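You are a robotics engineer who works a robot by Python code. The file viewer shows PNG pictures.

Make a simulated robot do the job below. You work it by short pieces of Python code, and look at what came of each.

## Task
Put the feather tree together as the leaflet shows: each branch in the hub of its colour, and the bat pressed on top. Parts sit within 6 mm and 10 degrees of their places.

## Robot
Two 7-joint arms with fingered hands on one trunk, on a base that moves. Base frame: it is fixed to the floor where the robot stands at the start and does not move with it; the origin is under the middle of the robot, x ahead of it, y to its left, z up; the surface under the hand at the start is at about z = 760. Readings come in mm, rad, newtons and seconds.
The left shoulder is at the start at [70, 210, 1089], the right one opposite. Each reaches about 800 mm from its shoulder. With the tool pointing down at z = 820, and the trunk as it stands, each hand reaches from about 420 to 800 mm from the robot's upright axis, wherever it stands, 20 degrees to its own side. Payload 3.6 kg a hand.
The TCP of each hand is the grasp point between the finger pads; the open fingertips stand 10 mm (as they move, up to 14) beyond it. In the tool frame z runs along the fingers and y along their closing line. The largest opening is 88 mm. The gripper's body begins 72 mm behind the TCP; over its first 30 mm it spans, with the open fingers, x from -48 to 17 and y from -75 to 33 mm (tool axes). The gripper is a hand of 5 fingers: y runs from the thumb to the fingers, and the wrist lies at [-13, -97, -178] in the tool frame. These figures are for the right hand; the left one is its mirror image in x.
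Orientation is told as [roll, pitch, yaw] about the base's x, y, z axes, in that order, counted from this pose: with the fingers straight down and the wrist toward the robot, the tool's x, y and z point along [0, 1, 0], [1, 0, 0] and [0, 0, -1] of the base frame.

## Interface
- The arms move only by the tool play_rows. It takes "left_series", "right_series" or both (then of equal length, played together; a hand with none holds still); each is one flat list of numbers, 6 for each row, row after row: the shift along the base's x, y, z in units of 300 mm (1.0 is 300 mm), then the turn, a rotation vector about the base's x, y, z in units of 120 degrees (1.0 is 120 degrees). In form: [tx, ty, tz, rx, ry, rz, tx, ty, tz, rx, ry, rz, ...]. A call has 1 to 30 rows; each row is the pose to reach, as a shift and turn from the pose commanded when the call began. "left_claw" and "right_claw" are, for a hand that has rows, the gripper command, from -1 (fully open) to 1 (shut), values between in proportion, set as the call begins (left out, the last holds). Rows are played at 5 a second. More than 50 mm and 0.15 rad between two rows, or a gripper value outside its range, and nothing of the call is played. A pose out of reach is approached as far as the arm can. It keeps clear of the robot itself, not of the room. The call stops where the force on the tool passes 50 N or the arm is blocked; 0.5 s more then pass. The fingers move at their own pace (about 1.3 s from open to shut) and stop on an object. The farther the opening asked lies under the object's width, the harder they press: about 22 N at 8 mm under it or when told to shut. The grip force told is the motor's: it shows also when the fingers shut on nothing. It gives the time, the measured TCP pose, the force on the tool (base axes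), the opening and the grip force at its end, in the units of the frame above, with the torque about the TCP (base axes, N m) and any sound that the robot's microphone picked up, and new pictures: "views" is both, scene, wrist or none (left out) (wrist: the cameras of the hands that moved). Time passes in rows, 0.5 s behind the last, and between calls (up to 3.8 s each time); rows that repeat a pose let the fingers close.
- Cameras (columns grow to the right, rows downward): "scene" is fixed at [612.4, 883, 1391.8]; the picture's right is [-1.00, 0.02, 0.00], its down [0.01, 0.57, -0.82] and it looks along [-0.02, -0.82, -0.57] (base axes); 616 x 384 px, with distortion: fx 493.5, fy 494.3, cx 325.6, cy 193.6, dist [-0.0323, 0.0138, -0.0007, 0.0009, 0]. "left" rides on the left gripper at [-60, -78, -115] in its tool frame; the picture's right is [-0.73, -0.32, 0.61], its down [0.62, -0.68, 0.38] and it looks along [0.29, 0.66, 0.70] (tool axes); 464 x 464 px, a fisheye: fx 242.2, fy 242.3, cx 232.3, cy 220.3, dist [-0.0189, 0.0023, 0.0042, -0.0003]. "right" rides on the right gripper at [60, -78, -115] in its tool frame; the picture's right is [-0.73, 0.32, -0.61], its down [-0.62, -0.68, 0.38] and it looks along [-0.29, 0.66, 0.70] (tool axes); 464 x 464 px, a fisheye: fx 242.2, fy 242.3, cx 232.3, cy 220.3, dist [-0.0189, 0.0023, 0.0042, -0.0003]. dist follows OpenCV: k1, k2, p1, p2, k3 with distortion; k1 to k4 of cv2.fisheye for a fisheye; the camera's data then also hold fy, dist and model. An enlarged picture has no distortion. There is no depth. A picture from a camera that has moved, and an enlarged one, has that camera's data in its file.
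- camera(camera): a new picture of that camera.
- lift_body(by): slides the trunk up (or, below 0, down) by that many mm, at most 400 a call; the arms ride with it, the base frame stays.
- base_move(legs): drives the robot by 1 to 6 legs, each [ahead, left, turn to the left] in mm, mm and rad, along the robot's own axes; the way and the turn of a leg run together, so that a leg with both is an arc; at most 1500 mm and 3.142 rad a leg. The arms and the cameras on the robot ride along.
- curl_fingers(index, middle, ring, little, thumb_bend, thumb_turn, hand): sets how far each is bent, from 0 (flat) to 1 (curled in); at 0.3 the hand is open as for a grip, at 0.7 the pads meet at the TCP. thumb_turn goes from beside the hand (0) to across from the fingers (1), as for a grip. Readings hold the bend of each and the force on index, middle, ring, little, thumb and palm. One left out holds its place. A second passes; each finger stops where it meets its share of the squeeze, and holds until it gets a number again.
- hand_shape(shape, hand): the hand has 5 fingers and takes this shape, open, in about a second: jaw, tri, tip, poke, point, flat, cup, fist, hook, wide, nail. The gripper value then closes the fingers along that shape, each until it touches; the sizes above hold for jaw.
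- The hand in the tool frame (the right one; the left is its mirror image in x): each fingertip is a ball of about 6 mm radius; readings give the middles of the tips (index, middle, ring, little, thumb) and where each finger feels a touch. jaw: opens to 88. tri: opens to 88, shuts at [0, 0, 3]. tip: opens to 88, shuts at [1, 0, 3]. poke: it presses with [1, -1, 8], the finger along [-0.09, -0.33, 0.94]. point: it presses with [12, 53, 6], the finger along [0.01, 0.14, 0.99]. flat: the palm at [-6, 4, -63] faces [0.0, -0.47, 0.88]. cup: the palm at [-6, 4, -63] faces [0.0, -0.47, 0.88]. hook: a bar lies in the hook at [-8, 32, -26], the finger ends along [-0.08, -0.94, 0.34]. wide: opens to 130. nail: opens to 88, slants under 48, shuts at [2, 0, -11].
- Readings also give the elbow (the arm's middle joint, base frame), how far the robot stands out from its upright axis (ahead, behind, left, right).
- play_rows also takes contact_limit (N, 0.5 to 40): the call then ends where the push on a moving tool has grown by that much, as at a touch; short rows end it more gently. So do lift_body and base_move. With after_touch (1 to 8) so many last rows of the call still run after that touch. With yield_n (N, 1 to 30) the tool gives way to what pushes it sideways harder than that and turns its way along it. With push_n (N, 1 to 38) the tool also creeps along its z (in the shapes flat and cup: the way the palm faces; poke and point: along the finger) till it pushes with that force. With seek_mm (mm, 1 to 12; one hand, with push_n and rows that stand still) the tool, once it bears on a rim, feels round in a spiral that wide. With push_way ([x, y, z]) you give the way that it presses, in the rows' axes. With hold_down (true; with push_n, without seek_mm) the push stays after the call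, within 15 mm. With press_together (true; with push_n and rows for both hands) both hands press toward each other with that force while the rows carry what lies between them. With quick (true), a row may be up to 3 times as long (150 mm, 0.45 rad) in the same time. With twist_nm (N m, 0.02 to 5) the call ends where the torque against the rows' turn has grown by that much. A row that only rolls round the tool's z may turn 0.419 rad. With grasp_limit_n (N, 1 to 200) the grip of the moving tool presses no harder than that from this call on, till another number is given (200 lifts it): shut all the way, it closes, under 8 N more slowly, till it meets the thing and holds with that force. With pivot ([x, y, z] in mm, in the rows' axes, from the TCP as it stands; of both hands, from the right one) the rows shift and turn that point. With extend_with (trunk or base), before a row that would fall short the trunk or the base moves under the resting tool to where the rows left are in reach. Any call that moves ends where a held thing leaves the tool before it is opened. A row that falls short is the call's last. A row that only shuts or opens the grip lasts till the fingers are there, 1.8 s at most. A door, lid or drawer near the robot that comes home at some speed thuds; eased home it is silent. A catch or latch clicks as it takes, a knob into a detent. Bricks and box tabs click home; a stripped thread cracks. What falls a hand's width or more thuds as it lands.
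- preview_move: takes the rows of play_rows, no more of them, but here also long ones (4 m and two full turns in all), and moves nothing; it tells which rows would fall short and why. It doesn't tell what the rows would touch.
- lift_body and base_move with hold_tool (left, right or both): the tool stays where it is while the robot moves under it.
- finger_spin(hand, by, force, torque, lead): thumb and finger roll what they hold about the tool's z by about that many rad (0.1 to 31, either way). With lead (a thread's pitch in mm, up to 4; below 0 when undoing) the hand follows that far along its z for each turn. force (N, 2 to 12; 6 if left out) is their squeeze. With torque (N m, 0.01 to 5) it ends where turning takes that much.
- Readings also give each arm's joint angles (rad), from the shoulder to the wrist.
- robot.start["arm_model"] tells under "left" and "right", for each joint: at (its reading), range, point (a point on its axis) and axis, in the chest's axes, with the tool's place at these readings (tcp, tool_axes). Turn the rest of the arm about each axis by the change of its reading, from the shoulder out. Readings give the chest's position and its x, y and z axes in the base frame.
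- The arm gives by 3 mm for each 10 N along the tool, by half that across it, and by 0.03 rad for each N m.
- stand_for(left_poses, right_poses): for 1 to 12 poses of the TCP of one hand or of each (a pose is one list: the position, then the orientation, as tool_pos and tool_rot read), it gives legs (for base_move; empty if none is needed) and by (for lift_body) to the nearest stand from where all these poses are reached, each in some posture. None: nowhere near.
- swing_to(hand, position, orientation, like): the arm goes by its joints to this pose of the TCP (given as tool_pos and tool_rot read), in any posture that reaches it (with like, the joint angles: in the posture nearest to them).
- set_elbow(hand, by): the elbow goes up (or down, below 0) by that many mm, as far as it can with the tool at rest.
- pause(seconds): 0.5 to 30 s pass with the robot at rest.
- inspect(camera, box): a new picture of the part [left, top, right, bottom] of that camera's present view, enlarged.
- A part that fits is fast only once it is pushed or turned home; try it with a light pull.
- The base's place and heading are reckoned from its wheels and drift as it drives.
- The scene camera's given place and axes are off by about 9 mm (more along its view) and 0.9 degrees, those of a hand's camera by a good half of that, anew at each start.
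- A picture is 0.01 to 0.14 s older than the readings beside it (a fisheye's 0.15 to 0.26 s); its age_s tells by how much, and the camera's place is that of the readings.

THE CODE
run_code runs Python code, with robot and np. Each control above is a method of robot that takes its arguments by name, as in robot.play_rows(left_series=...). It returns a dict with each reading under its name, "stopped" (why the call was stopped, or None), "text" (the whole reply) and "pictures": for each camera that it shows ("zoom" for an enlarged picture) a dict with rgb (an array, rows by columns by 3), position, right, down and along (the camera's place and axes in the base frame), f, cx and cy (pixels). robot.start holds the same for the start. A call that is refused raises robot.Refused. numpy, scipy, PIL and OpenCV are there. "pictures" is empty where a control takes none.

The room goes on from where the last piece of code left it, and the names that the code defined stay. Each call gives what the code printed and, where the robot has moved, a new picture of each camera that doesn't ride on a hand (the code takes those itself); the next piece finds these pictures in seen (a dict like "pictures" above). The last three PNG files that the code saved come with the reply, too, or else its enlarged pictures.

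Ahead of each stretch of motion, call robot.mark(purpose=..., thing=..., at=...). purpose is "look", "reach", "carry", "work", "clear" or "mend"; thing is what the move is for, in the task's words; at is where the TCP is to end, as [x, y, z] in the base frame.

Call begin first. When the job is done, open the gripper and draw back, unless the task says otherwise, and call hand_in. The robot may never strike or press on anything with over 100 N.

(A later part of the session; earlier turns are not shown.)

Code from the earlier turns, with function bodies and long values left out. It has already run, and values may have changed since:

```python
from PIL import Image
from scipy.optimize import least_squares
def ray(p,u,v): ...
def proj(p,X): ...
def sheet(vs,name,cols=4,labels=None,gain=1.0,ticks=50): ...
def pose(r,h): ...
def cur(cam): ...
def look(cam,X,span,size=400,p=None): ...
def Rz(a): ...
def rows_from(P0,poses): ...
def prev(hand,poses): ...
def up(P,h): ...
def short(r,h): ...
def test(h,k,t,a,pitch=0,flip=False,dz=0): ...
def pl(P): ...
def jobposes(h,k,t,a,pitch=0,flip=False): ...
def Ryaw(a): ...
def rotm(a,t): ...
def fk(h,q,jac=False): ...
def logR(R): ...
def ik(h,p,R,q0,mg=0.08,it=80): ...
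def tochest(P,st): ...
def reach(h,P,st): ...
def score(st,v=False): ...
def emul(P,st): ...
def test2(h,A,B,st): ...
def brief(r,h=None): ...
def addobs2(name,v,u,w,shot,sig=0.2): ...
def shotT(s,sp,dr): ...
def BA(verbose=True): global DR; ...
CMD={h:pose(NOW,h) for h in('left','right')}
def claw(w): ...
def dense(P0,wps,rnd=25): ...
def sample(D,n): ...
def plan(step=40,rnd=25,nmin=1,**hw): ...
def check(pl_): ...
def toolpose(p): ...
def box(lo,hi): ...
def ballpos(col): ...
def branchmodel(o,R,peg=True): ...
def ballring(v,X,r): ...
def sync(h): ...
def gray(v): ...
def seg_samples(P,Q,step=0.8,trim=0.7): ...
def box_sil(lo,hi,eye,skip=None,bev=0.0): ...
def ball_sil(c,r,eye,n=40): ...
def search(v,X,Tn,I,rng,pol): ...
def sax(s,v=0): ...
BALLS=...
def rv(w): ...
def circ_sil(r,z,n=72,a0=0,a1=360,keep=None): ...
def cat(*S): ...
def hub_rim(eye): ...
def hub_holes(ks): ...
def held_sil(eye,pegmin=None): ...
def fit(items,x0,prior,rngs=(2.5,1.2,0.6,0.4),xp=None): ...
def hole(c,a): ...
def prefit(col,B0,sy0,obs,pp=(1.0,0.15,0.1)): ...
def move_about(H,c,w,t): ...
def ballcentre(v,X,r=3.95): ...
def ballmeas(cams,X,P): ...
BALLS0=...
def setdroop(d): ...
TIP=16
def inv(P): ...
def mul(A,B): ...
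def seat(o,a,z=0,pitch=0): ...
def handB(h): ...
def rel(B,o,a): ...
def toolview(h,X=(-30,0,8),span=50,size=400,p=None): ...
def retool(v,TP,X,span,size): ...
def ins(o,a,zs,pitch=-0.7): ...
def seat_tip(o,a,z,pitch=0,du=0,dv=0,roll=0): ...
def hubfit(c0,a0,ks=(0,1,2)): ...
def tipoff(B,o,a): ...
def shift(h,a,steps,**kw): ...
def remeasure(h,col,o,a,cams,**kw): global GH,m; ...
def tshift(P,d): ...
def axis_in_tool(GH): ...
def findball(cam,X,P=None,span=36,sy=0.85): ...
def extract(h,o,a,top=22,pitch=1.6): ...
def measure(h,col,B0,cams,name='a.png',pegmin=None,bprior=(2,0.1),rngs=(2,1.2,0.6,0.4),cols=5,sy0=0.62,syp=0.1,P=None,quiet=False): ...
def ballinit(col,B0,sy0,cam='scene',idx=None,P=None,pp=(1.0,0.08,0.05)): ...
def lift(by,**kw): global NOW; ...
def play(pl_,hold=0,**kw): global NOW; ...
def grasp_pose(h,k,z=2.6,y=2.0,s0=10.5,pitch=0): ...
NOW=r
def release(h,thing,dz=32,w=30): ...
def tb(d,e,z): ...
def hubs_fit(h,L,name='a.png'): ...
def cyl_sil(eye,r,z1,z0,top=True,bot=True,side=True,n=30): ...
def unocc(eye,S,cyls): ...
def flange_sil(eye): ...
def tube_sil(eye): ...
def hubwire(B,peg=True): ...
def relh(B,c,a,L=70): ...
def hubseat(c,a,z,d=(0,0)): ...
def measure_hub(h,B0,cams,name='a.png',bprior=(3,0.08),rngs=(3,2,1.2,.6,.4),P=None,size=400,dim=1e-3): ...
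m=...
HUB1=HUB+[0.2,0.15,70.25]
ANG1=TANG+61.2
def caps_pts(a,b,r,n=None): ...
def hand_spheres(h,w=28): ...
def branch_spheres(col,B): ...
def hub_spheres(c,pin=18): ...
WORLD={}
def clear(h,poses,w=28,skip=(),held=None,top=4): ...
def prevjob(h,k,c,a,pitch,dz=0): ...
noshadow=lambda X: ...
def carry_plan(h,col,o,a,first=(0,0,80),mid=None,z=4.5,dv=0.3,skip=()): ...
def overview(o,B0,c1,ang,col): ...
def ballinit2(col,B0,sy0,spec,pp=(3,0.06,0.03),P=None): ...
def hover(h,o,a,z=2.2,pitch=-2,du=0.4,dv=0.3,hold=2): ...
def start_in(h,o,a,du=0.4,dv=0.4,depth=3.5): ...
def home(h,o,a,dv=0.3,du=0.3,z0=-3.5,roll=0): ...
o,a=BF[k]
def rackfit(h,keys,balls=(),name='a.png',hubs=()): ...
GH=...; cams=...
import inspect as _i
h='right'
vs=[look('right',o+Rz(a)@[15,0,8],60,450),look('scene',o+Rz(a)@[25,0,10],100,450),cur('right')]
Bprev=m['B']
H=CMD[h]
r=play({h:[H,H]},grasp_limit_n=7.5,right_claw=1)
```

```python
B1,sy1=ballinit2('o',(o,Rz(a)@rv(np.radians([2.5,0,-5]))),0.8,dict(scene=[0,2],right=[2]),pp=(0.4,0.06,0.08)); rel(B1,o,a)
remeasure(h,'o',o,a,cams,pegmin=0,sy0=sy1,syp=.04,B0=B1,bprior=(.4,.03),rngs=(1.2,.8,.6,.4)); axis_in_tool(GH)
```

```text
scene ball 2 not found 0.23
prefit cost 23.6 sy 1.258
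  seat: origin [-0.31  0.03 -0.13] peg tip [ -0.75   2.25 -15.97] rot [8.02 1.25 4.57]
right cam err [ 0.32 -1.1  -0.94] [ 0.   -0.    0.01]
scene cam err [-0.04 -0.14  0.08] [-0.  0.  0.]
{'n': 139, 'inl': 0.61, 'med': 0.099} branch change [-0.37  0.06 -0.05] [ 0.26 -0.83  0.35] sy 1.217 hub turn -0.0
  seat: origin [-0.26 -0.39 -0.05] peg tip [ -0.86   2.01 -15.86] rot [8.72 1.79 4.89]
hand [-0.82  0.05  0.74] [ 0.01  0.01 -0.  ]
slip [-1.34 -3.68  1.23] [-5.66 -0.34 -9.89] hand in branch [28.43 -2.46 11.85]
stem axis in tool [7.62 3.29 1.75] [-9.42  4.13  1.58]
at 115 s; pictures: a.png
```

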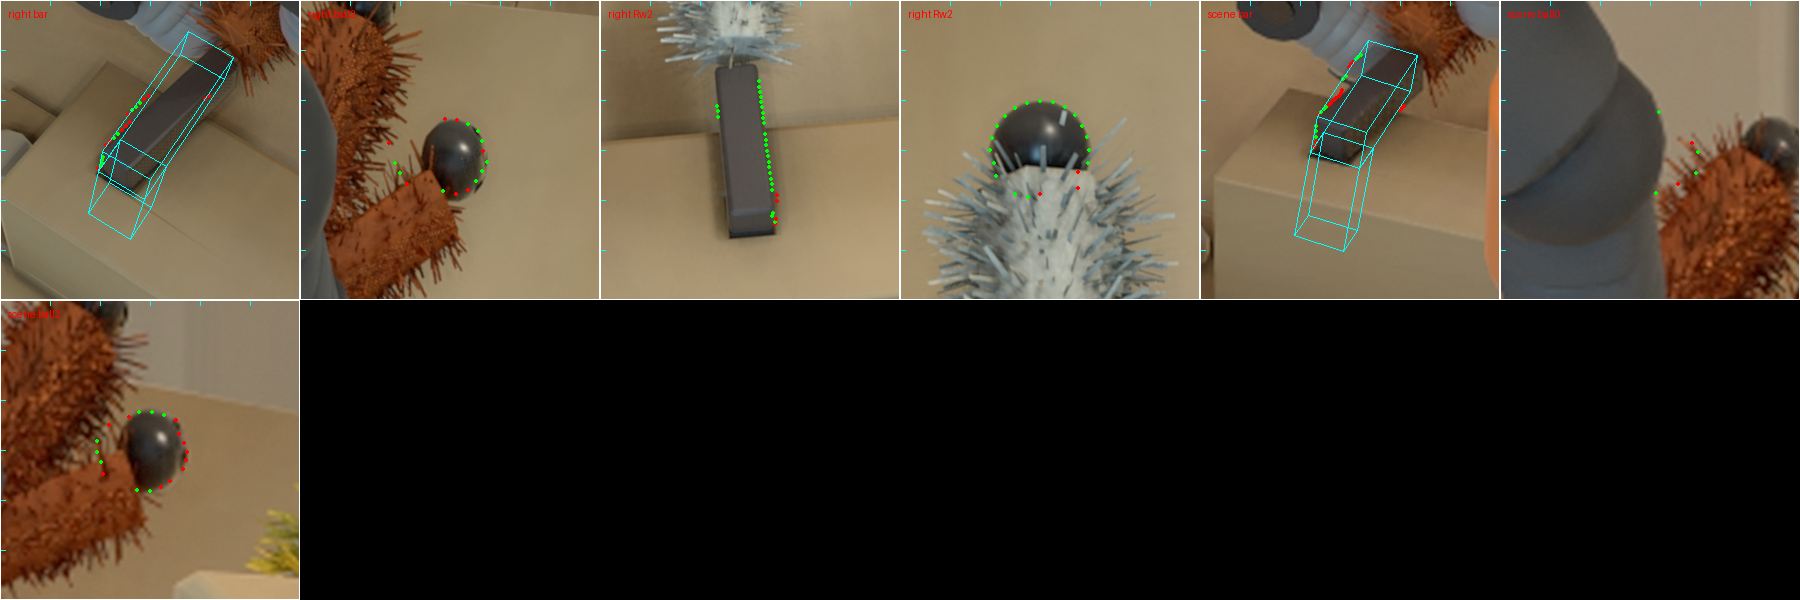

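```python
B1=(o+Rz(a)@[-0.4,-0.2,0],Rz(a)@rv(np.radians([2.5,0.2,-5.4])))
remeasure(h,'o',o,a,cams,pegmin=0,sy0=0.78,syp=.05,B0=B1,bprior=(.4,.03),rngs=(2,1.2,.8,.6,.4)); axis_in_tool(GH)
```

```text
right cam err [0.95 0.28 0.41] [-0.    0.03  0.01]
scene cam err [ 0.29 -0.36  0.21] [-0.  0.  0.]
{'n': 174, 'inl': 0.79, 'med': 0.052} branch change [-0.06  0.23  0.03] [ 0.27 -1.85 -0.46] sy 0.759 hub turn -0.0
  seat: origin [-0.63 -0.14  0.32] peg tip [ -0.9    1.02 -15.63] rot [ 4.09  1.19 -5.88]
hand [ 1.52 -0.08 -1.35] [ 0.   -0.03  0.  ]
slip [ 2.24  4.23 -2.29] [ 4.51  1.24 10.78] hand in branch [30.67  1.77  9.56]
stem axis in tool [ 9.24 -0.5   0.68] [-7.72 -2.36  1.33]
at 115 s; pictures: a.png
```

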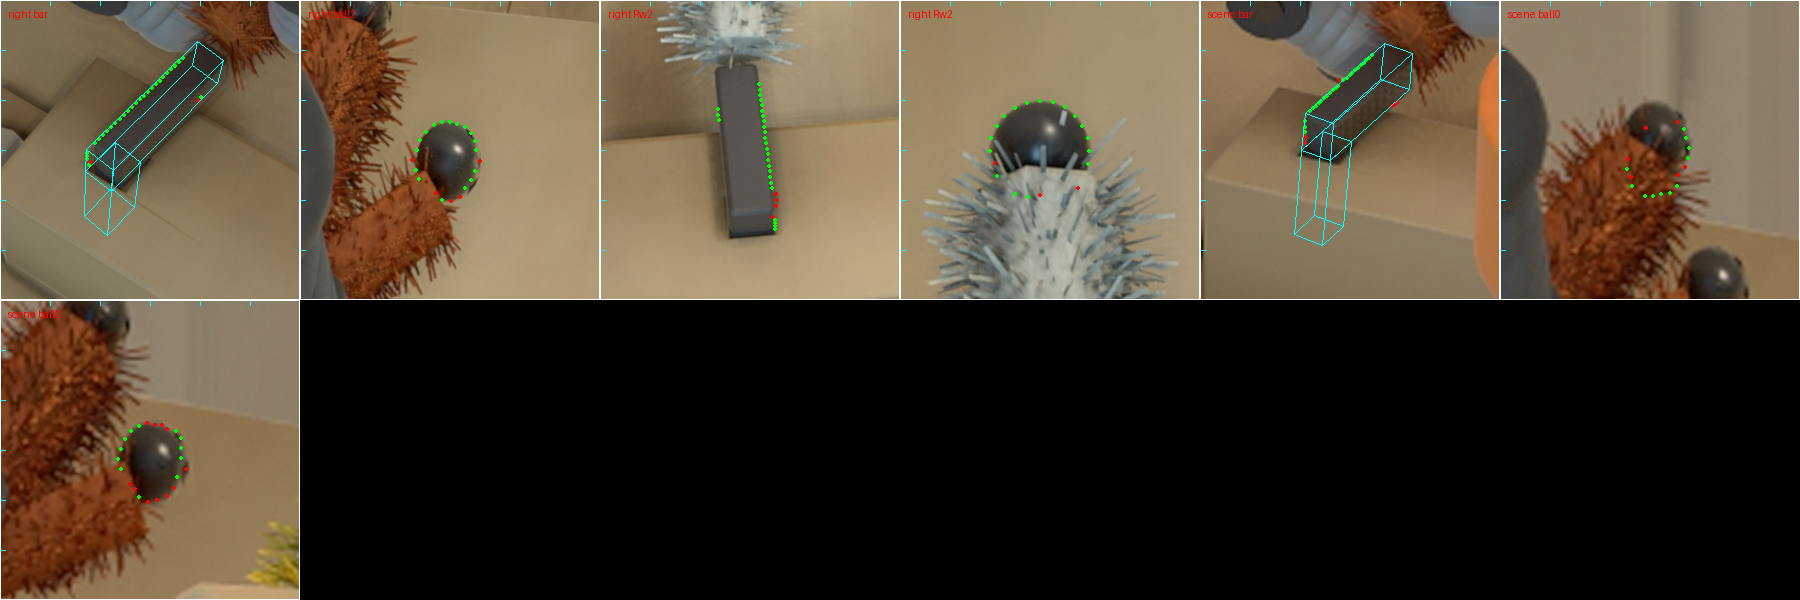

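```python
src=_i.getsource(measure)
src=src.replace("def measure(h,col,B0,cams,","def measure(h,col,B0,cams,c0=None,cp=1e-3,")
src=src.replace("        R,t=btf(x); return R@np.diag([1,sy0+x[6],1]),t",
"        R,t=btf(x); n=NOWR[:,1]; S=np.eye(3)-(1-sy0-x[6])*np.outer(n,n); c=t+R@sax(10.5)+n*(cc+x[8]); return S@R,c+S@(t-c)")
src=src.replace("    def ctf(x,c):","    NOWR=pose(NOW,h)[1]; cc=C0.get(h,0) if c0 is None else c0\n    def ctf(x,c):")
src=src.replace("[syp,0.02,1e-3]","[syp,0.02,cp]").replace("'hub turn',round(out['da'],2))","'hub turn',round(out['da'],2),'c',round(cc+x[8],2))")
measure_old=measure; C0={}
open('meas2.py','w').write(src); exec(compile(src,'meas2.py','exec'),globals())
PP={c:cur(c) for c in cams}
B1=(o+Rz(a)@[-0.3,0,0],Rz(a)@rv(np.radians([0,0,-5])))
for c0 in(0,-3,3):
    mm=measure(h,'o',B1,cams,c0=c0,pegmin=0,sy0=.77,syp=.05,bprior=(.4,.03),rngs=(2,1.2,.8,.6,.4),cols=6,P=PP,name='a.png' if c0==0 else None,quiet=True); rel(mm['B'],o,a)
```

```text
{'n': 175, 'inl': 0.82, 'med': 0.05} branch change [-0.39  0.16 -0.07] [ 0.95 -0.75 -1.2 ] sy 0.829 hub turn 0.0 c -0.0
  seat: origin [-0.34 -0.09  0.24] peg tip [ -0.66   0.01 -15.76] rot [ 0.31  1.17 -6.2 ]
{'n': 175, 'inl': 0.79, 'med': 0.045} branch change [-0.02 -0.01 -0.08] [ 0.71 -0.86 -1.51] sy 0.812 hub turn 0.0 c -3.0
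  seat: origin [-0.29  0.4   0.19] peg tip [ -0.56   0.56 -15.81] rot [ 0.5   0.99 -6.51]
{'n': 149, 'inl': 0.77, 'med': 0.054} branch change [-0.5   0.3  -0.18] [ 0.8   1.27 -1.35] sy 0.753 hub turn 0.0 c 3.0
  seat: origin [-0.38 -0.3  -0.14] peg tip [ -0.47  -0.71 -16.13] rot [-1.49  0.22 -6.35]
at 115 s; pictures: a.png
```

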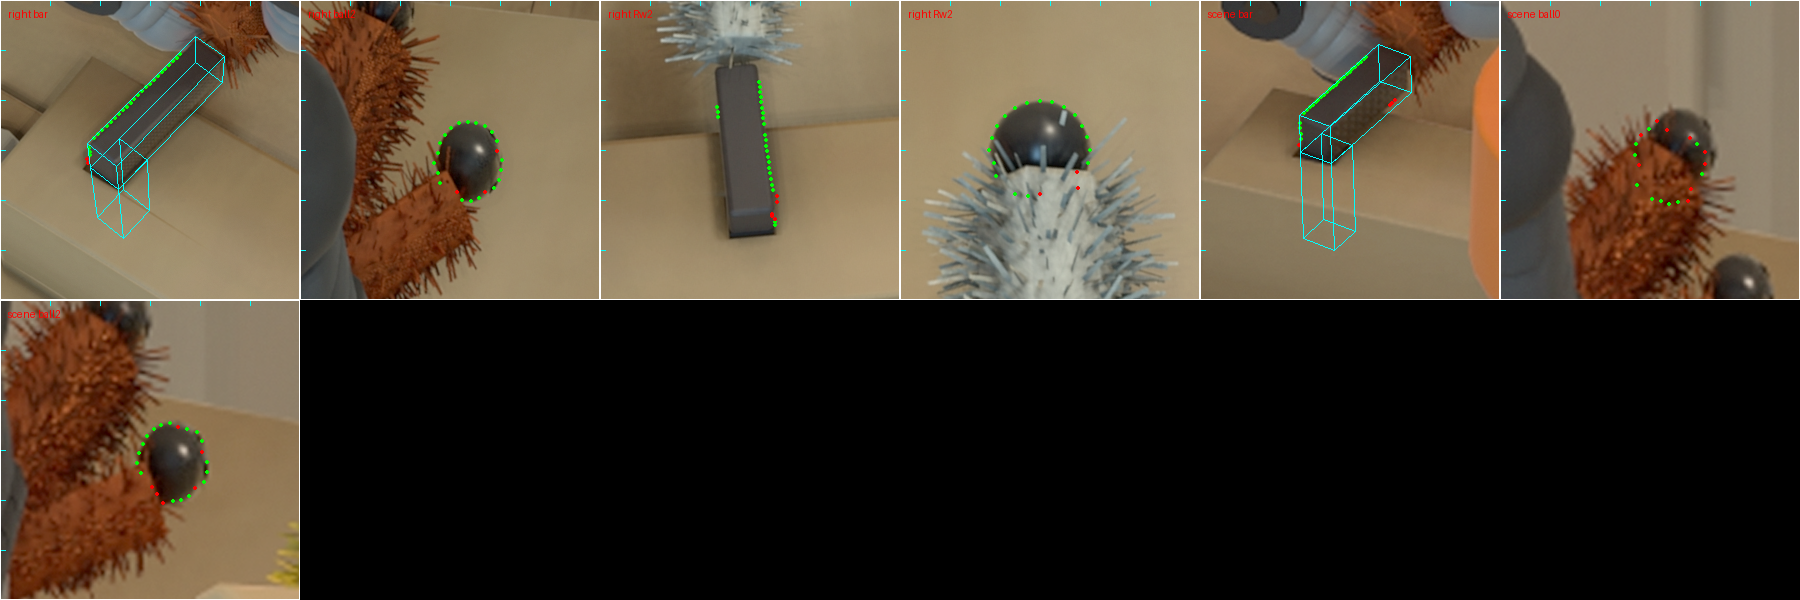

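```python
Bx=(o,Rz(a)@rv(np.radians([0,0,-5.5])))
vs=[look('scene',Bx[0]+Bx[1]@[70,0,20],60,600,PP['scene']),look('right',Bx[0]+Bx[1]@[72,-5,20],60,600,PP['right']),look('scene',Bx[0]+Bx[1]@[8,0,3],36,600,PP['scene'])]
for v in vs: v['marks']=[(proj(v,Bx[0]+Bx[1]@b)[0],'red') for b in BALLS['o']]
sheet(vs,'a.png',cols=3,gain=1.5)
print(BALLS0['o'],BALLS['o'])
```

```text
[array([84.5,  0. , 21.3]), array([68.1, 19. , 19.7]), array([ 68.1, -19. ,  19.7])] [array([84.12,  0.  , 22.54]), array([67.75, 19.  , 20.66]), array([ 67.75, -19.  ,  20.66])]
at 115 s; pictures: a.png
```

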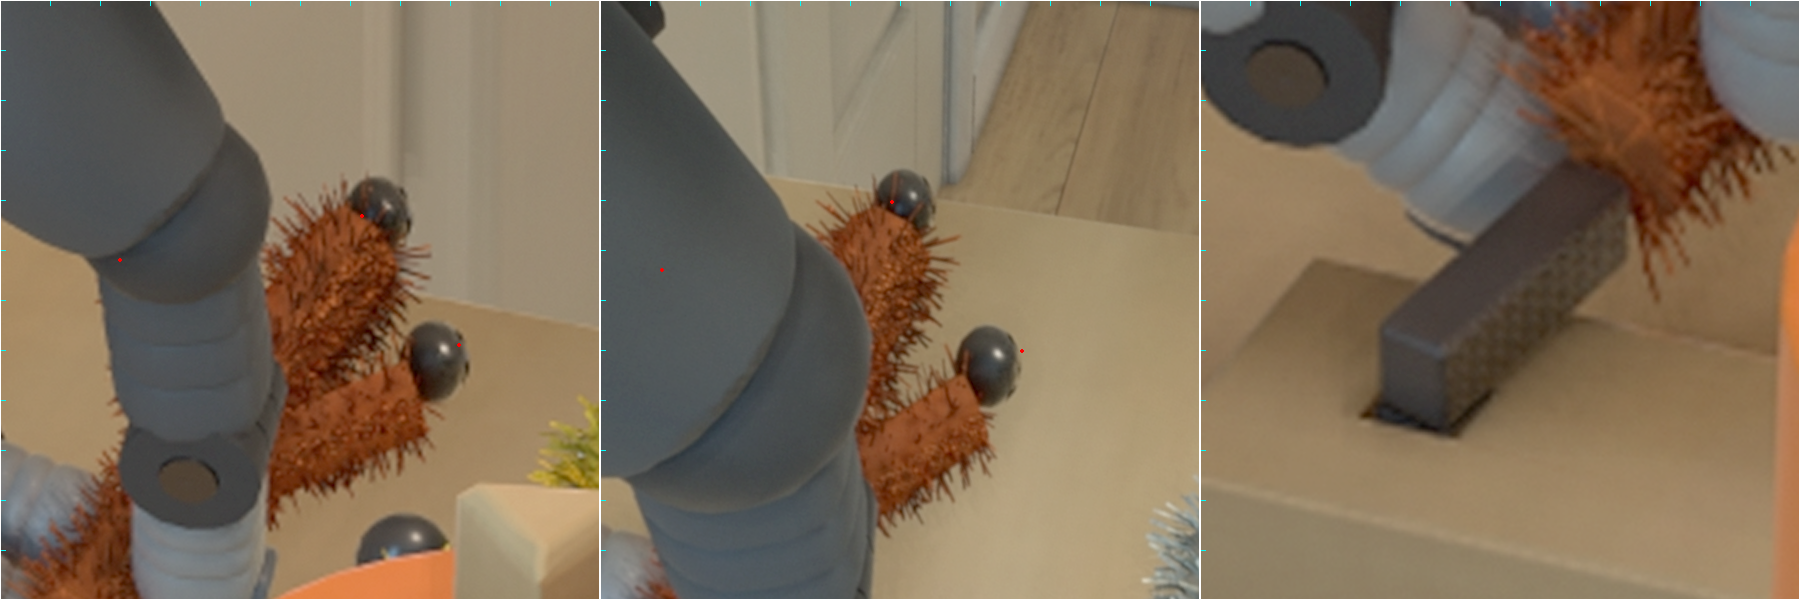

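```python
def prefit2(h,B0,sy0,obs,pp=(1.0,0.15,0.1),c0=0,tilt=True):
    n=pose(NOW,h)[1][:,1]
    def tf(x):
        R=rv(x[3:6])@B0[1]; t=B0[0]+x[:3]; nn=n if tilt else R[:,1]; S=np.eye(3)-(1-sy0-x[6])*np.outer(nn,nn); c=t+R@sax(10.5)+nn*c0; return R,t,S,c
    def res(x):
        R,t,S,c=tf(x); r=[]
        for v,uv,b in obs:
            o_,d=ray(v,*uv); r.append(np.cross(c+S@(t+R@np.array(b,float)-c)-o_,d)/0.3)
        return np.concatenate(r+[x/np.array([pp[0]]*3+[pp[1]]*3+[pp[2]])])
    s=least_squares(res,np.zeros(7)); R,t,S,c=tf(s.x); print('prefit cost',round(s.cost,1),'sy',round(sy0+s.x[6],3)); return (t,R),sy0+s.x[6]
obs=[(vs[0],(381,208),BALLS['o'][0]),(vs[0],(438,361),BALLS['o'][2]),(vs[1],(305,201),BALLS['o'][0]),(vs[1],(388,365),BALLS['o'][2])]
cams2=dict(right=dict(rack=['Rw2'],rballs=[('Rw2',0)],balls=[0,2],keep=noshadow),scene=dict(balls=[0,2],keep=noshadow))
for tilt in(False,True):
    B1,sy1=prefit2(h,Bx,.78,obs,pp=(.3,.06,.1),tilt=tilt); rel(B1,o,a)
    mm=(measure if tilt else measure_old)(h,'o',B1,cams2,pegmin=0,sy0=sy1,syp=.05,bprior=(.4,.03),rngs=(1.2,.8,.6,.4),cols=7,P=PP,name='a.png' if tilt else 'b.png'); rel(mm['B'],o,a)
```

```text
prefit cost 13.7 sy 0.765
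  seat: origin [ 0.01  0.08 -0.06] peg tip [  0.47   3.49 -15.69] rot [12.35 -1.31 -3.43]
right cam err [1.15 0.73 0.88] [-0.03  0.02  0.02]
scene cam err [ 0.22 -0.06  0.04] [ 0. -0. -0.]
{'n': 200, 'inl': 0.58, 'med': 0.127} branch change [0.22 0.02 0.12] [ 0.96  0.28 -0.54] sy 0.767 hub turn 0.0
  seat: origin [-0.12  0.38  0.24] peg tip [  0.16   3.62 -15.42] rot [11.71 -0.59 -4.04]
prefit cost 8.3 sy 0.751
  seat: origin [ 0.21 -0.06  0.05] peg tip [  0.67   1.2  -15.89] rot [ 4.62 -1.4  -6.76]
right cam err [ 0.81 -0.04  0.11] [0.01 0.02 0.02]
scene cam err [ 0.41  0.09 -0.03] [-0. -0. -0.]
{'n': 202, 'inl': 0.72, 'med': 0.038} branch change [ 0.08 -0.02  0.06] [ 1.92  1.54 -0.78] sy 0.763 hub turn 0.0 c 0.0
  seat: origin [0.16 0.1  0.35] peg tip [  0.29   0.77 -15.64] rot [ 2.41 -0.32 -7.56]
at 115 s; pictures: none, as the robot has not moved
```

View a.png

```text
The path a.png is not an absolute path, it should start with `/`. Maybe you meant /a.png?
```

```python
import os; print(os.getcwd()); Image.open('a.png').save('c.png')
```

```text
/workdir/runs/start0
at 115 s; pictures: none, as the robot has not moved
```

View /workdir/runs/start0/a.png

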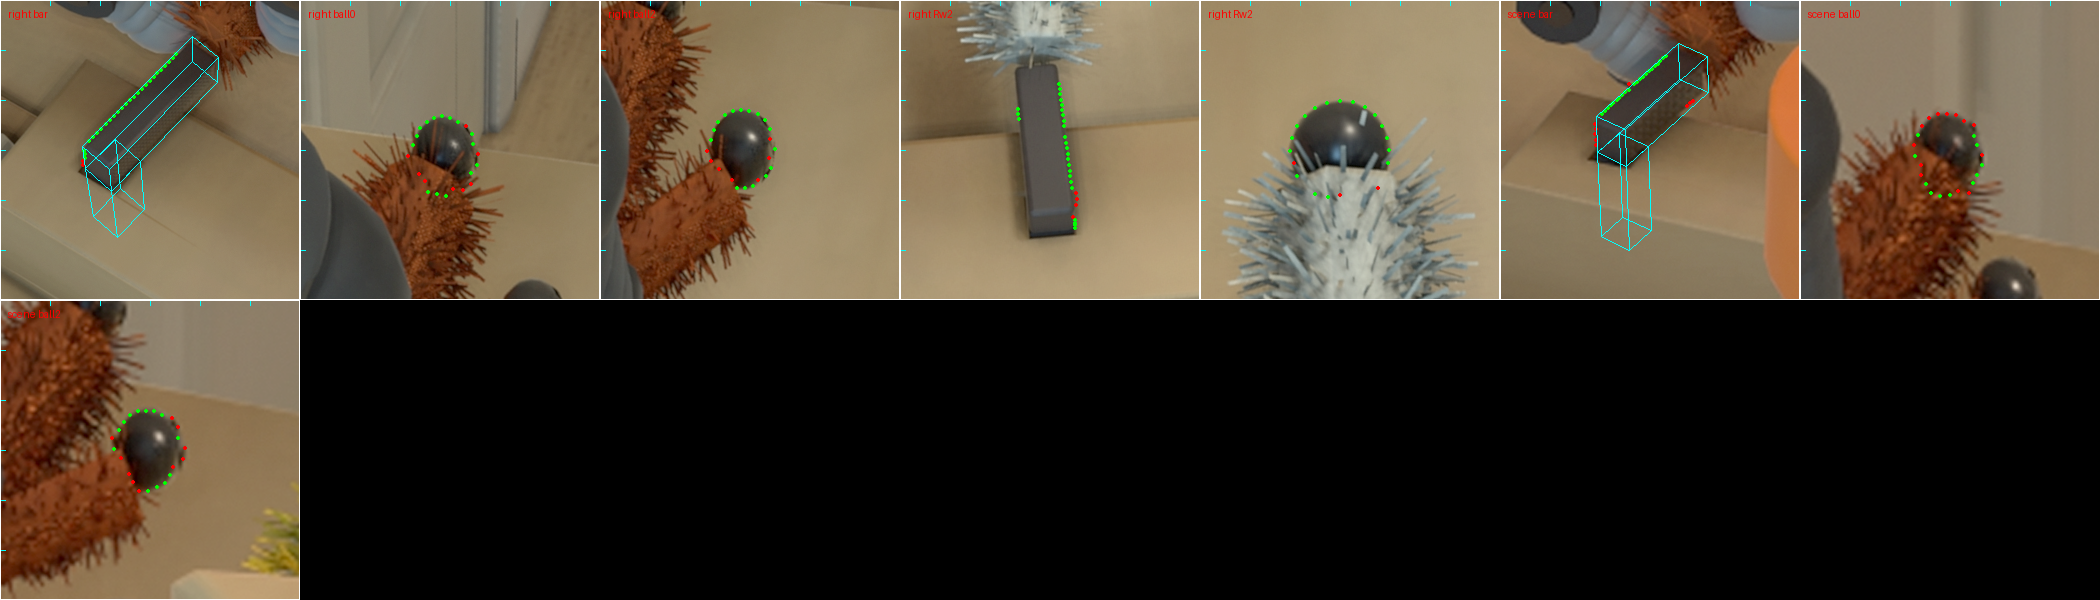

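```python
src2=src.replace("def measure(h,col,B0,cams,","def measure(h,col,B0,cams,npri=1e-4,n0=None,")
src2=src2.replace("n=NOWR[:,1];","n=NOWR@np.array([nn0[0]+x[-2],1,nn0[1]+x[-1]]); n=n/np.linalg.norm(n);")
src2=src2.replace("    def ctf(x,c):","    nn0=N0.get(h,(0,0)) if n0 is None else n0\n    def ctf(x,c):")
src2=src2.replace("stf(np.zeros(9))","stf(np.zeros(11))").replace("for c in names],[]))","for c in names],[])+[npri]*2)")
src2=src2.replace("'c',round(cc+x[8],2))","'c',round(cc+x[8],2),'n',np.array(nn0)+x[-2:])")
N0={}
open('meas3.py','w').write(src2); exec(compile(src2,'meas3.py','exec'),globals())
cams3=dict(right=dict(rack=['Rw2'],rballs=[('Rw2',0)],balls=[0,2]),scene=dict(balls=[0,2]))
for cs in(cams2,cams3):
  for bp in(.03,.012):
    mm=measure(h,'o',B1,cs,npri=.3,cp=3,pegmin=0,sy0=.75,syp=.05,bprior=(.3,bp),rngs=(1.2,.8,.6,.4),cols=7,P=PP,name='a.png',quiet=True); rel(mm['B'],o,a)
    B1=(o,Rz(a)@rv(np.radians([1,-0.5,-6])))
```

```text
{'n': 203, 'inl': 0.79, 'med': 0.044} branch change [ 0.03  0.12 -0.16] [1.28 0.87 0.4 ] sy 0.733 hub turn 0.0 c 0.74 n [-0.08  0.09]
  seat: origin [ 0.02 -0.25  0.08] peg tip [  0.23   0.66 -15.89] rot [ 3.31 -0.58 -6.37]
{'n': 205, 'inl': 0.78, 'med': 0.05} branch change [-0.07  0.18 -0.14] [-0.14 -0.72 -0.39] sy 0.71 hub turn 0.0 c -2.1 n [-0.1  0.2]
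  seat: origin [-0.14  0.01 -0.09] peg tip [ -0.02   0.49 -16.08] rot [ 1.71 -0.34 -6.39]
{'n': 226, 'inl': 0.79, 'med': 0.044} branch change [-0.03  0.17 -0.14] [-0.85 -1.98 -0.1 ] sy 0.733 hub turn -0.0 c -1.5 n [-0.1   0.09]
  seat: origin [-0.14  0.05 -0.1 ] peg tip [  0.03   0.92 -16.08] rot [ 3.15 -0.47 -6.11]
{'n': 228, 'inl': 0.78, 'med': 0.047} branch change [-0.    0.32 -0.18] [-0.37 -1.27 -0.41] sy 0.732 hub turn -0.0 c -2.63 n [-0.09  0.1 ]
  seat: origin [-0.29  0.06 -0.11] peg tip [ -0.17   0.7  -16.09] rot [ 2.31 -0.32 -6.42]
at 115 s; pictures: none, as the robot has not moved
```

```python
m=mm; CMD[h]=m[h]; GH=mul(inv(m['B']),m[h]); axis_in_tool(GH); GHrack=GH; N0['right']=(-0.09,0.1); C0['right']=-2.0
TVrack=toolview('right',p=PP['right'])
aT=ANG1-120; oT=hole(HUB1,aT)
robot.mark(purpose='carry',thing='orange branch',at=[float(x) for x in mul(seat(oT,aT),GH)[0]])
rows=[mul(seat_tip(o,a,z-TIP,pt,0,0,rl),(rv(np.radians([0,0,yw]))@GH[0],rv(np.radians([0,0,yw]))@GH[1])) for z,pt,rl,yw in[(0.6,0.3,1,-3),(3,0.8,0.5,-1.5),(7,0.8,0,-1),(12,0.8,0,-1),(17,0.8,0,-1),(22,0.8,0,-1)]]
for P_ in rows: print(P_[0]-CMD[h][0],np.degrees(logR(P_[1]@CMD[h][1].T)))
check({h:rows}); print(clear(h,rows,w=8,skip=('Ro2',)))
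```

```text
stem axis in tool [ 9.26 -0.43  0.25] [-7.69 -2.46  0.44]
[ 1.4  -1.13  0.38] [1.07 0.97 3.43]
[ 2.28 -1.7   2.52] [1.69 1.25 4.93]
[ 2.74 -1.87  6.51] [1.88 1.71 5.43]
[ 2.74 -1.87 11.51] [1.88 1.71 5.43]
[ 2.74 -1.87 16.51] [1.88 1.71 5.43]
[ 2.74 -1.87 21.51] [1.88 1.71 5.43]
{'right': 6} ['every row is in reach']
[(('thumb', 'Rw2'), 22, 0), (('cam', 'Y2'), 34, 0), (('palm', 'whub'), 37, 1), (('fing', 'whub'), 42, 2)]
at 115 s; pictures: scene, 1587_zoom.png
```

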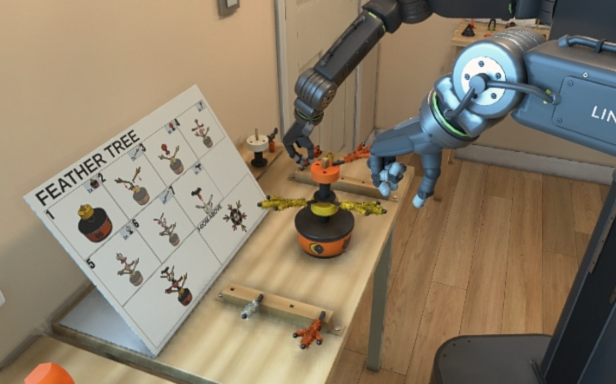

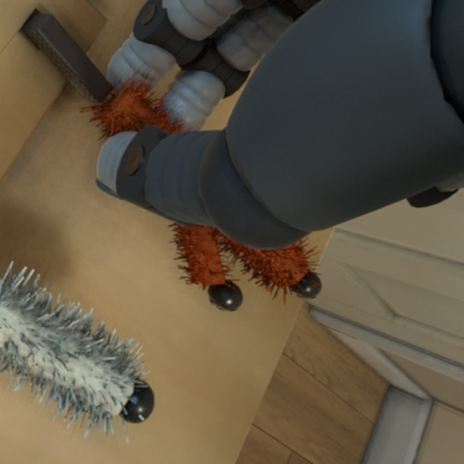

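```python
r=play({h:rows},contact_limit=4); print(r['right_fingertips'],r['right_touch'])
del WORLD['Ro2']
remeasure(h,'o',o,a,cams3,pegmin=-12,sy0=.68,npri=.1,cols=7); axis_in_tool(GH)
```

```text
right err [0.79 0.16 1.14] [-0.08 -0.29 -0.07] q [1.539, 0.693, -2.101, 1.356, 1.258, -1.035, 1.096]
t 116.5 stopped None {}
right [626.2, -133.4, 816.6] [-0.213, 0.344, -0.343] F [-0.4, -0.5, -0.4] M [-0.01, -0.02, 0.01] w 5.4 g 7.7 ff [3.0, 2.8, 0.1, 0.0, 5.5, 0.1]
[[7.1, 8.5, 2.3], [-6.9, 7.7, 3.9], [-20.8, -4.4, -54.9], [-30.4, -4.0, -58.7], [-0.7, -11.5, 1.5]] [[6.7, 4.2, 3.5], [-7.0, 3.2, 4.5], None, None, [-1.1, -6.4, 2.9]]
right cam err [ 0.9  -0.85  0.94] [0.01 0.02 0.1 ]
scene cam err [-0.39 -0.03  0.01] [-0. -0. -0.]
{'n': 263, 'inl': 0.67, 'med': 0.066} branch change [-1.6  -0.76 -0.8 ] [ 3.13 -1.08  7.03] sy 0.597 hub turn 0.0 c -2.0 n [-0.05  0.09]
  seat: origin [ 1.46 -3.07 22.07] peg tip [ 0.32 -3.19  6.11] rot [-0.21  4.1   6.03]
hand [-0.7   0.41  0.37] [-0.2  -0.23 -0.03]
slip [-2.18 -0.14  1.95] [ 0.57 -3.42 -7.05] hand in branch [28.67  1.42 10.94]
stem axis in tool [ 7.55 -0.67  2.4 ] [-9.51 -0.42  2.86]
at 116 s; pictures: scene
```

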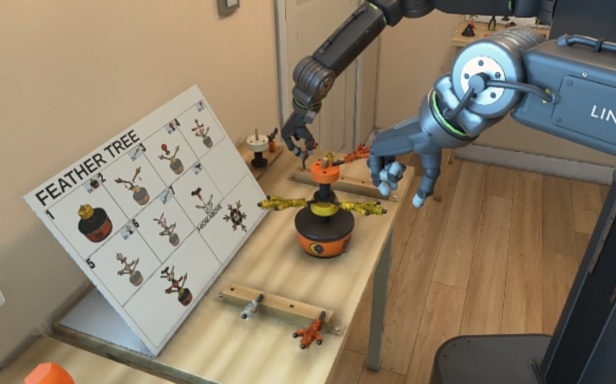

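View /workdir/runs/start0/a.png

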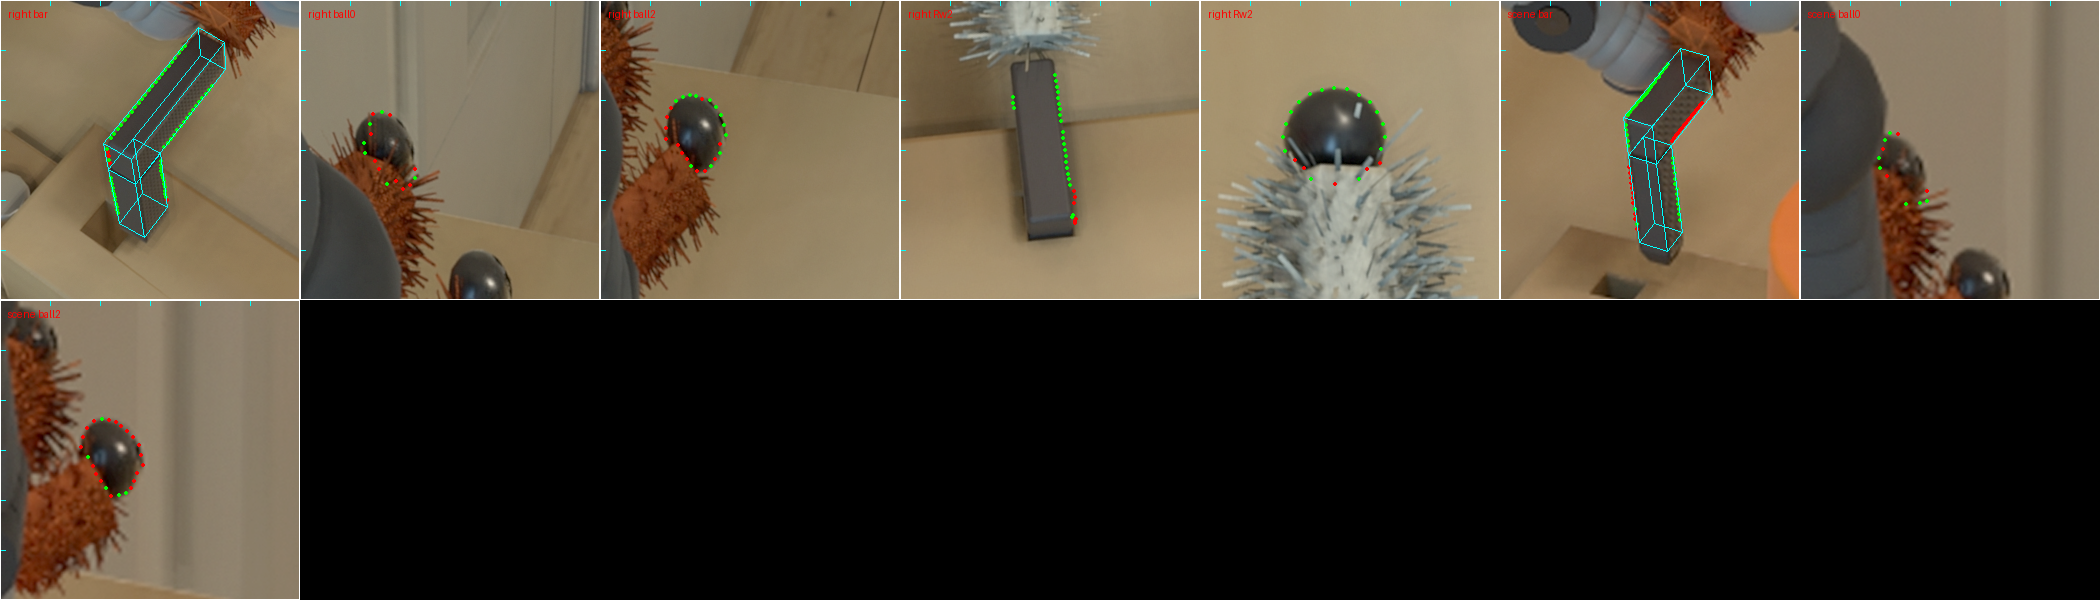

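```python
P2=cur('right')
a1=toolview('right',X=(18,0,6),span=50,size=600,p=PP['right']); a2=toolview('right',X=(18,0,6),span=50,size=600,p=P2)
a3=look('scene',CMD[h][0],50,600)
sheet([a1,a2,a3],'c.png',cols=3,gain=1.4)
```

```text
at 116 s; pictures: c.png
```

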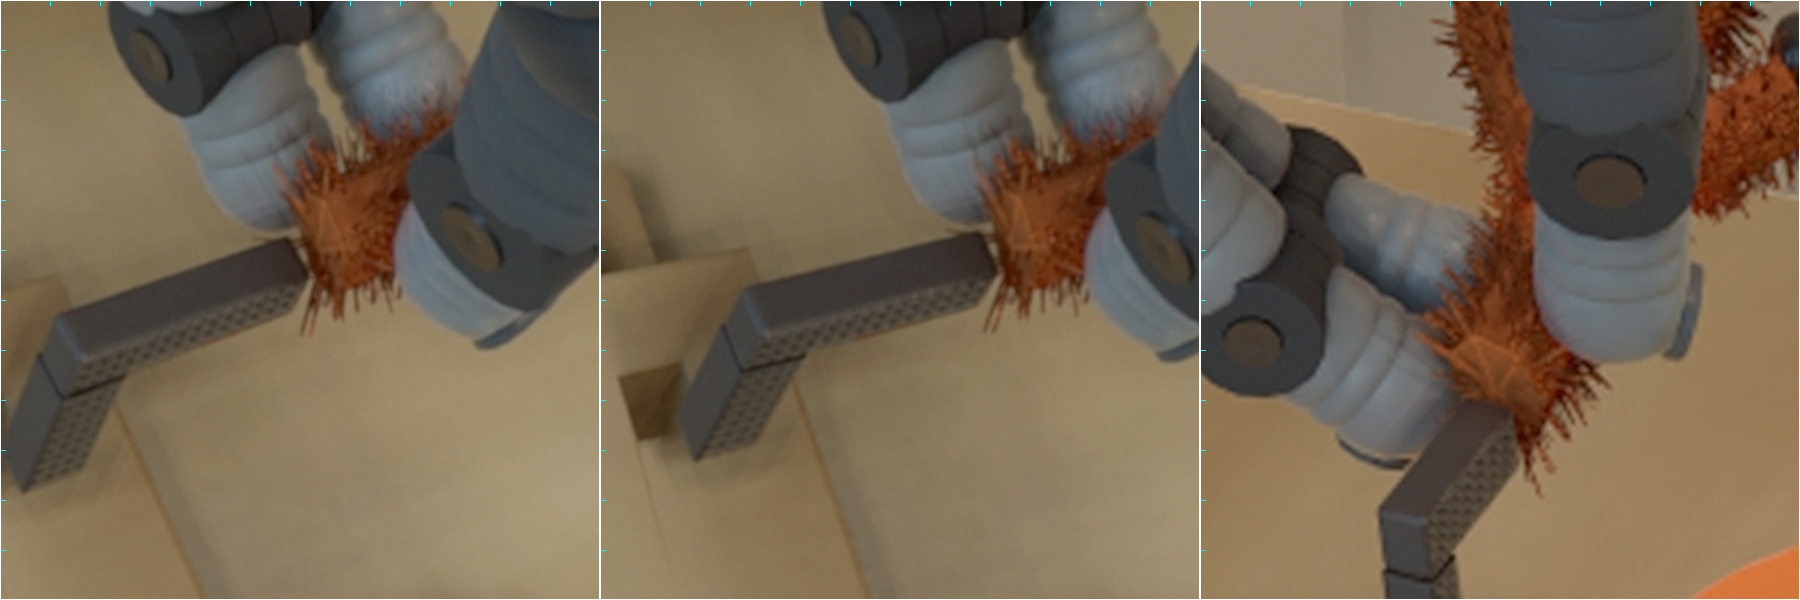

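```python
Bx=m['B']
vs=[look('scene',Bx[0]+Bx[1]@[70,0,20],60,600),look('right',Bx[0]+Bx[1]@[72,-5,20],60,600)]
for v in vs: v['marks']=[(proj(v,m['S'][0]+m['S'][1]@b)[0],'red') for b in BALLS['o']]
sheet(vs,'c.png',cols=2,gain=1.5)
remeasure(h,'o',o,a,dict(right=cams3['right'],scene=dict(balls=[2])),pegmin=-12,npri=.1,cols=7,name='d.png'); axis_in_tool(GH)
```

```text
right cam err [ 0.93 -0.75  1.14] [0.02 0.   0.05]
scene cam err [-0.26 -0.1   0.04] [-0.  0.  0.]
{'n': 257, 'inl': 0.78, 'med': 0.07} branch change [ 0.1  -0.13 -0.38] [0.2  0.23 0.42] sy 0.624 hub turn -0.0 c -2.0 n [-0.03  0.1 ]
  seat: origin [ 1.55 -3.05 21.73] peg tip [ 0.38 -3.26  5.77] rot [-0.51  4.22  6.45]
hand [ 0.1   0.01 -0.2 ] [-0.01  0.02  0.05]
slip [-0.02 -0.27  0.22] [ 0.29 -0.15 -0.35] hand in branch [28.65  1.15 11.16]
stem axis in tool [ 7.59 -0.41  2.51] [-9.47 -0.02  2.97]
at 116 s; pictures: c.png
```

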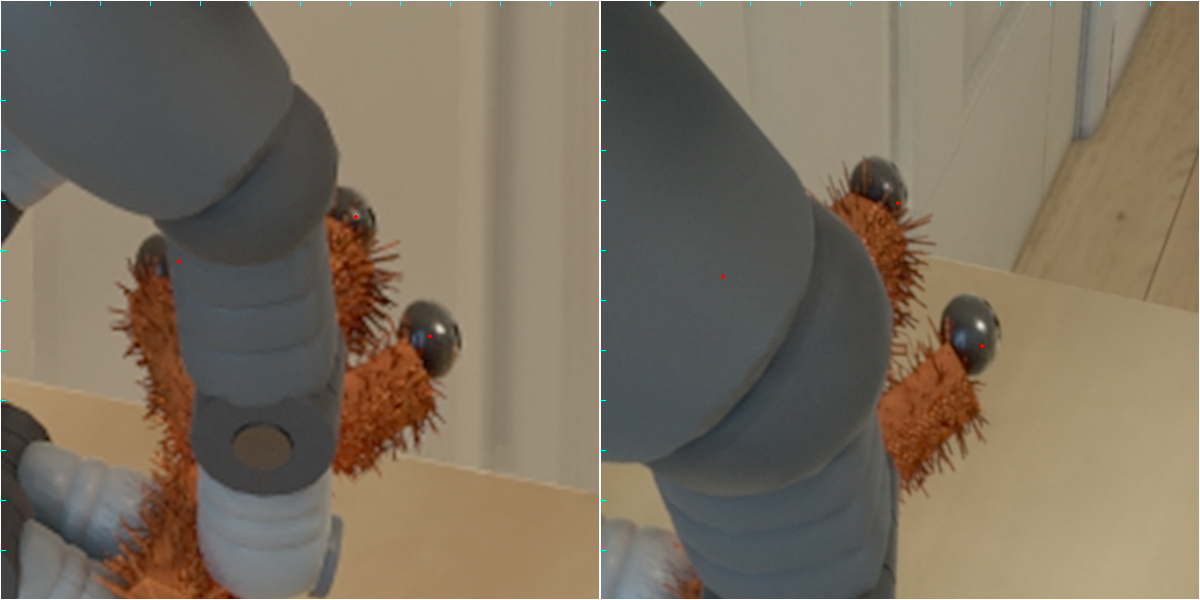

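```python
col='o'
p=carry_plan(h,col,oT,aT,first=(5,0,105))
Ht=p[h][-1]; print(Ht[0],Ht[1])
```

```text
{'right': 19} ['every row is in reach']
[(('held', 'hub1'), 2, 14), (('held', 'O1'), 22, 14), (('fing', 'hub1'), 25, 14), (('thumb', 'hub1'), 36, 14), (('held', 'Y2'), 44, 7)]
[625.6  107.83 967.27] [[-0.77  0.63  0.04]
 [ 0.56  0.7  -0.44]
 [-0.31 -0.32 -0.9 ]]
at 116 s; pictures: scene
```

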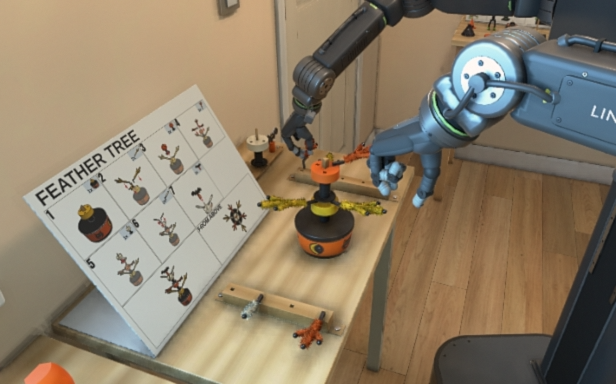

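```python
r=play(p,hold=3,grasp_limit_n=8); print(r['right_fingertips'],r['right_touch'])
v2=overview(oT,handB(h),HUB1,ANG1,col)
```

```text
right err [-0.9   1.97  1.73] [-0.06  0.41 -0.18] q [1.777, 0.367, -1.92, 1.581, 1.368, -1.089, 0.307]
t 121.1 stopped None {}
right [624.7, 109.8, 969.0] [-0.325, 0.334, 0.835] F [0.5, 0.3, 0.2] M [0.01, -0.01, 0.01] w 7.6 g 7.4 ff [3.4, 2.4, 0.0, 0.0, 6.0, 0.0]
[[7.1, 8.5, 2.3], [-7.3, 6.9, 3.1], [-20.8, -4.4, -54.9], [-30.4, -4.0, -58.7], [0.2, -11.4, 2.4]] [[7.1, 3.1, 3.0], [-6.9, 3.5, 4.4], None, None, [0.3, -6.2, 3.1]]
at 121 s; pictures: scene, b.png
```

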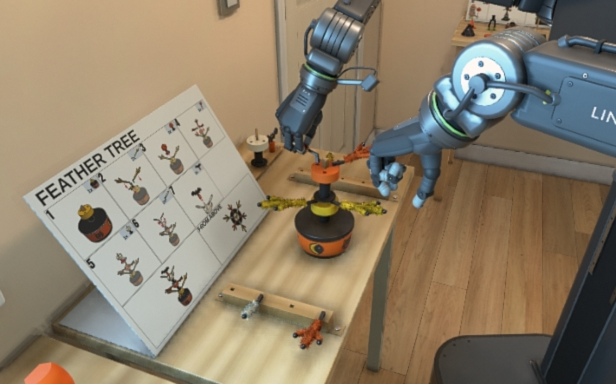

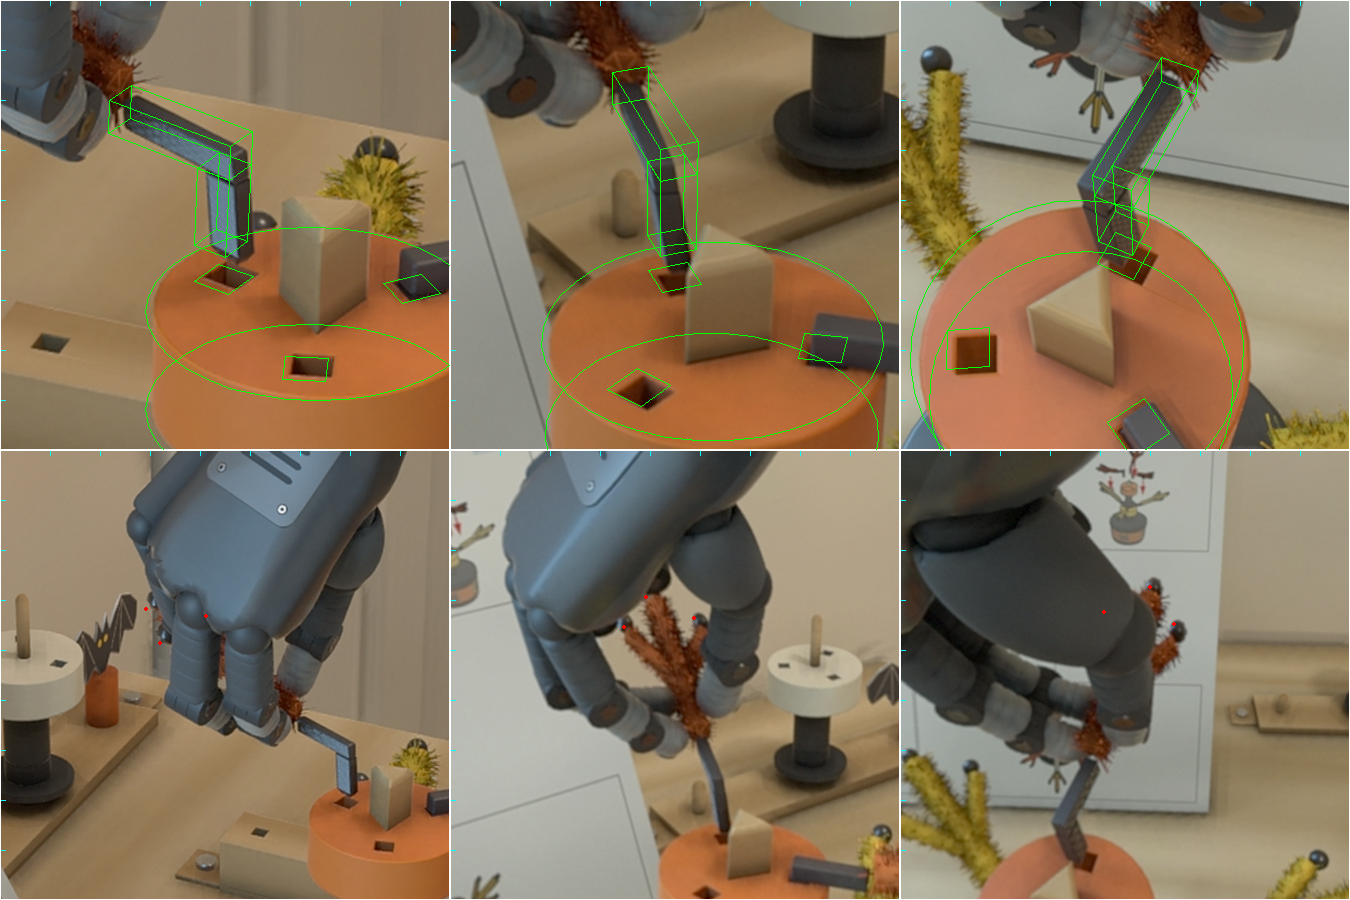

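```python
camsT=dict(right=dict(hub=(HUB1,ANG1,[0]),balls=[0,2]),left=dict(hub=(HUB1,ANG1,[0]),balls=[1,2]),scene=dict(hub=(HUB1,ANG1,[0,2])))
B0=handB(h); B0=(B0[0]+[-1,1.5,-0.5],B0[1])
remeasure(h,col,oT,aT,camsT,B0=B0,npri=.1,name='d.png',cols=5); axis_in_tool(GH)
Image.open('d.png').save('e.png')
```

```text
right cam err [-0.89 -1.06 -0.66] [ 0.01 -0.05  0.02]
left cam err [-0.73  0.05 -0.7 ] [ 0.06 -0.1  -0.1 ]
scene cam err [-1.02 -0.43  0.4 ] [-0.  0.  0.]
{'n': 690, 'inl': 0.77, 'med': 0.073} branch change [1.22 2.   0.57] [-2.19 -0.34 -2.72] sy 0.634 hub turn -0.28 c -2.0 n [-0.06  0.08]
  seat: origin [-1.87  3.89 20.16] peg tip [-0.9   3.41  4.2 ] rot [-1.64 -3.53 -2.69]
hand [-0.89  2.55  0.05] [-0.08  0.36  0.15]
slip [ 1.11  0.01 -0.43] [1.42 1.77 2.83] hand in branch [29.76  1.16 10.74]
stem axis in tool [ 8.53 -0.32  1.96] [-8.53 -0.78  2.15]
at 121 s; pictures: d.png, e.png
```

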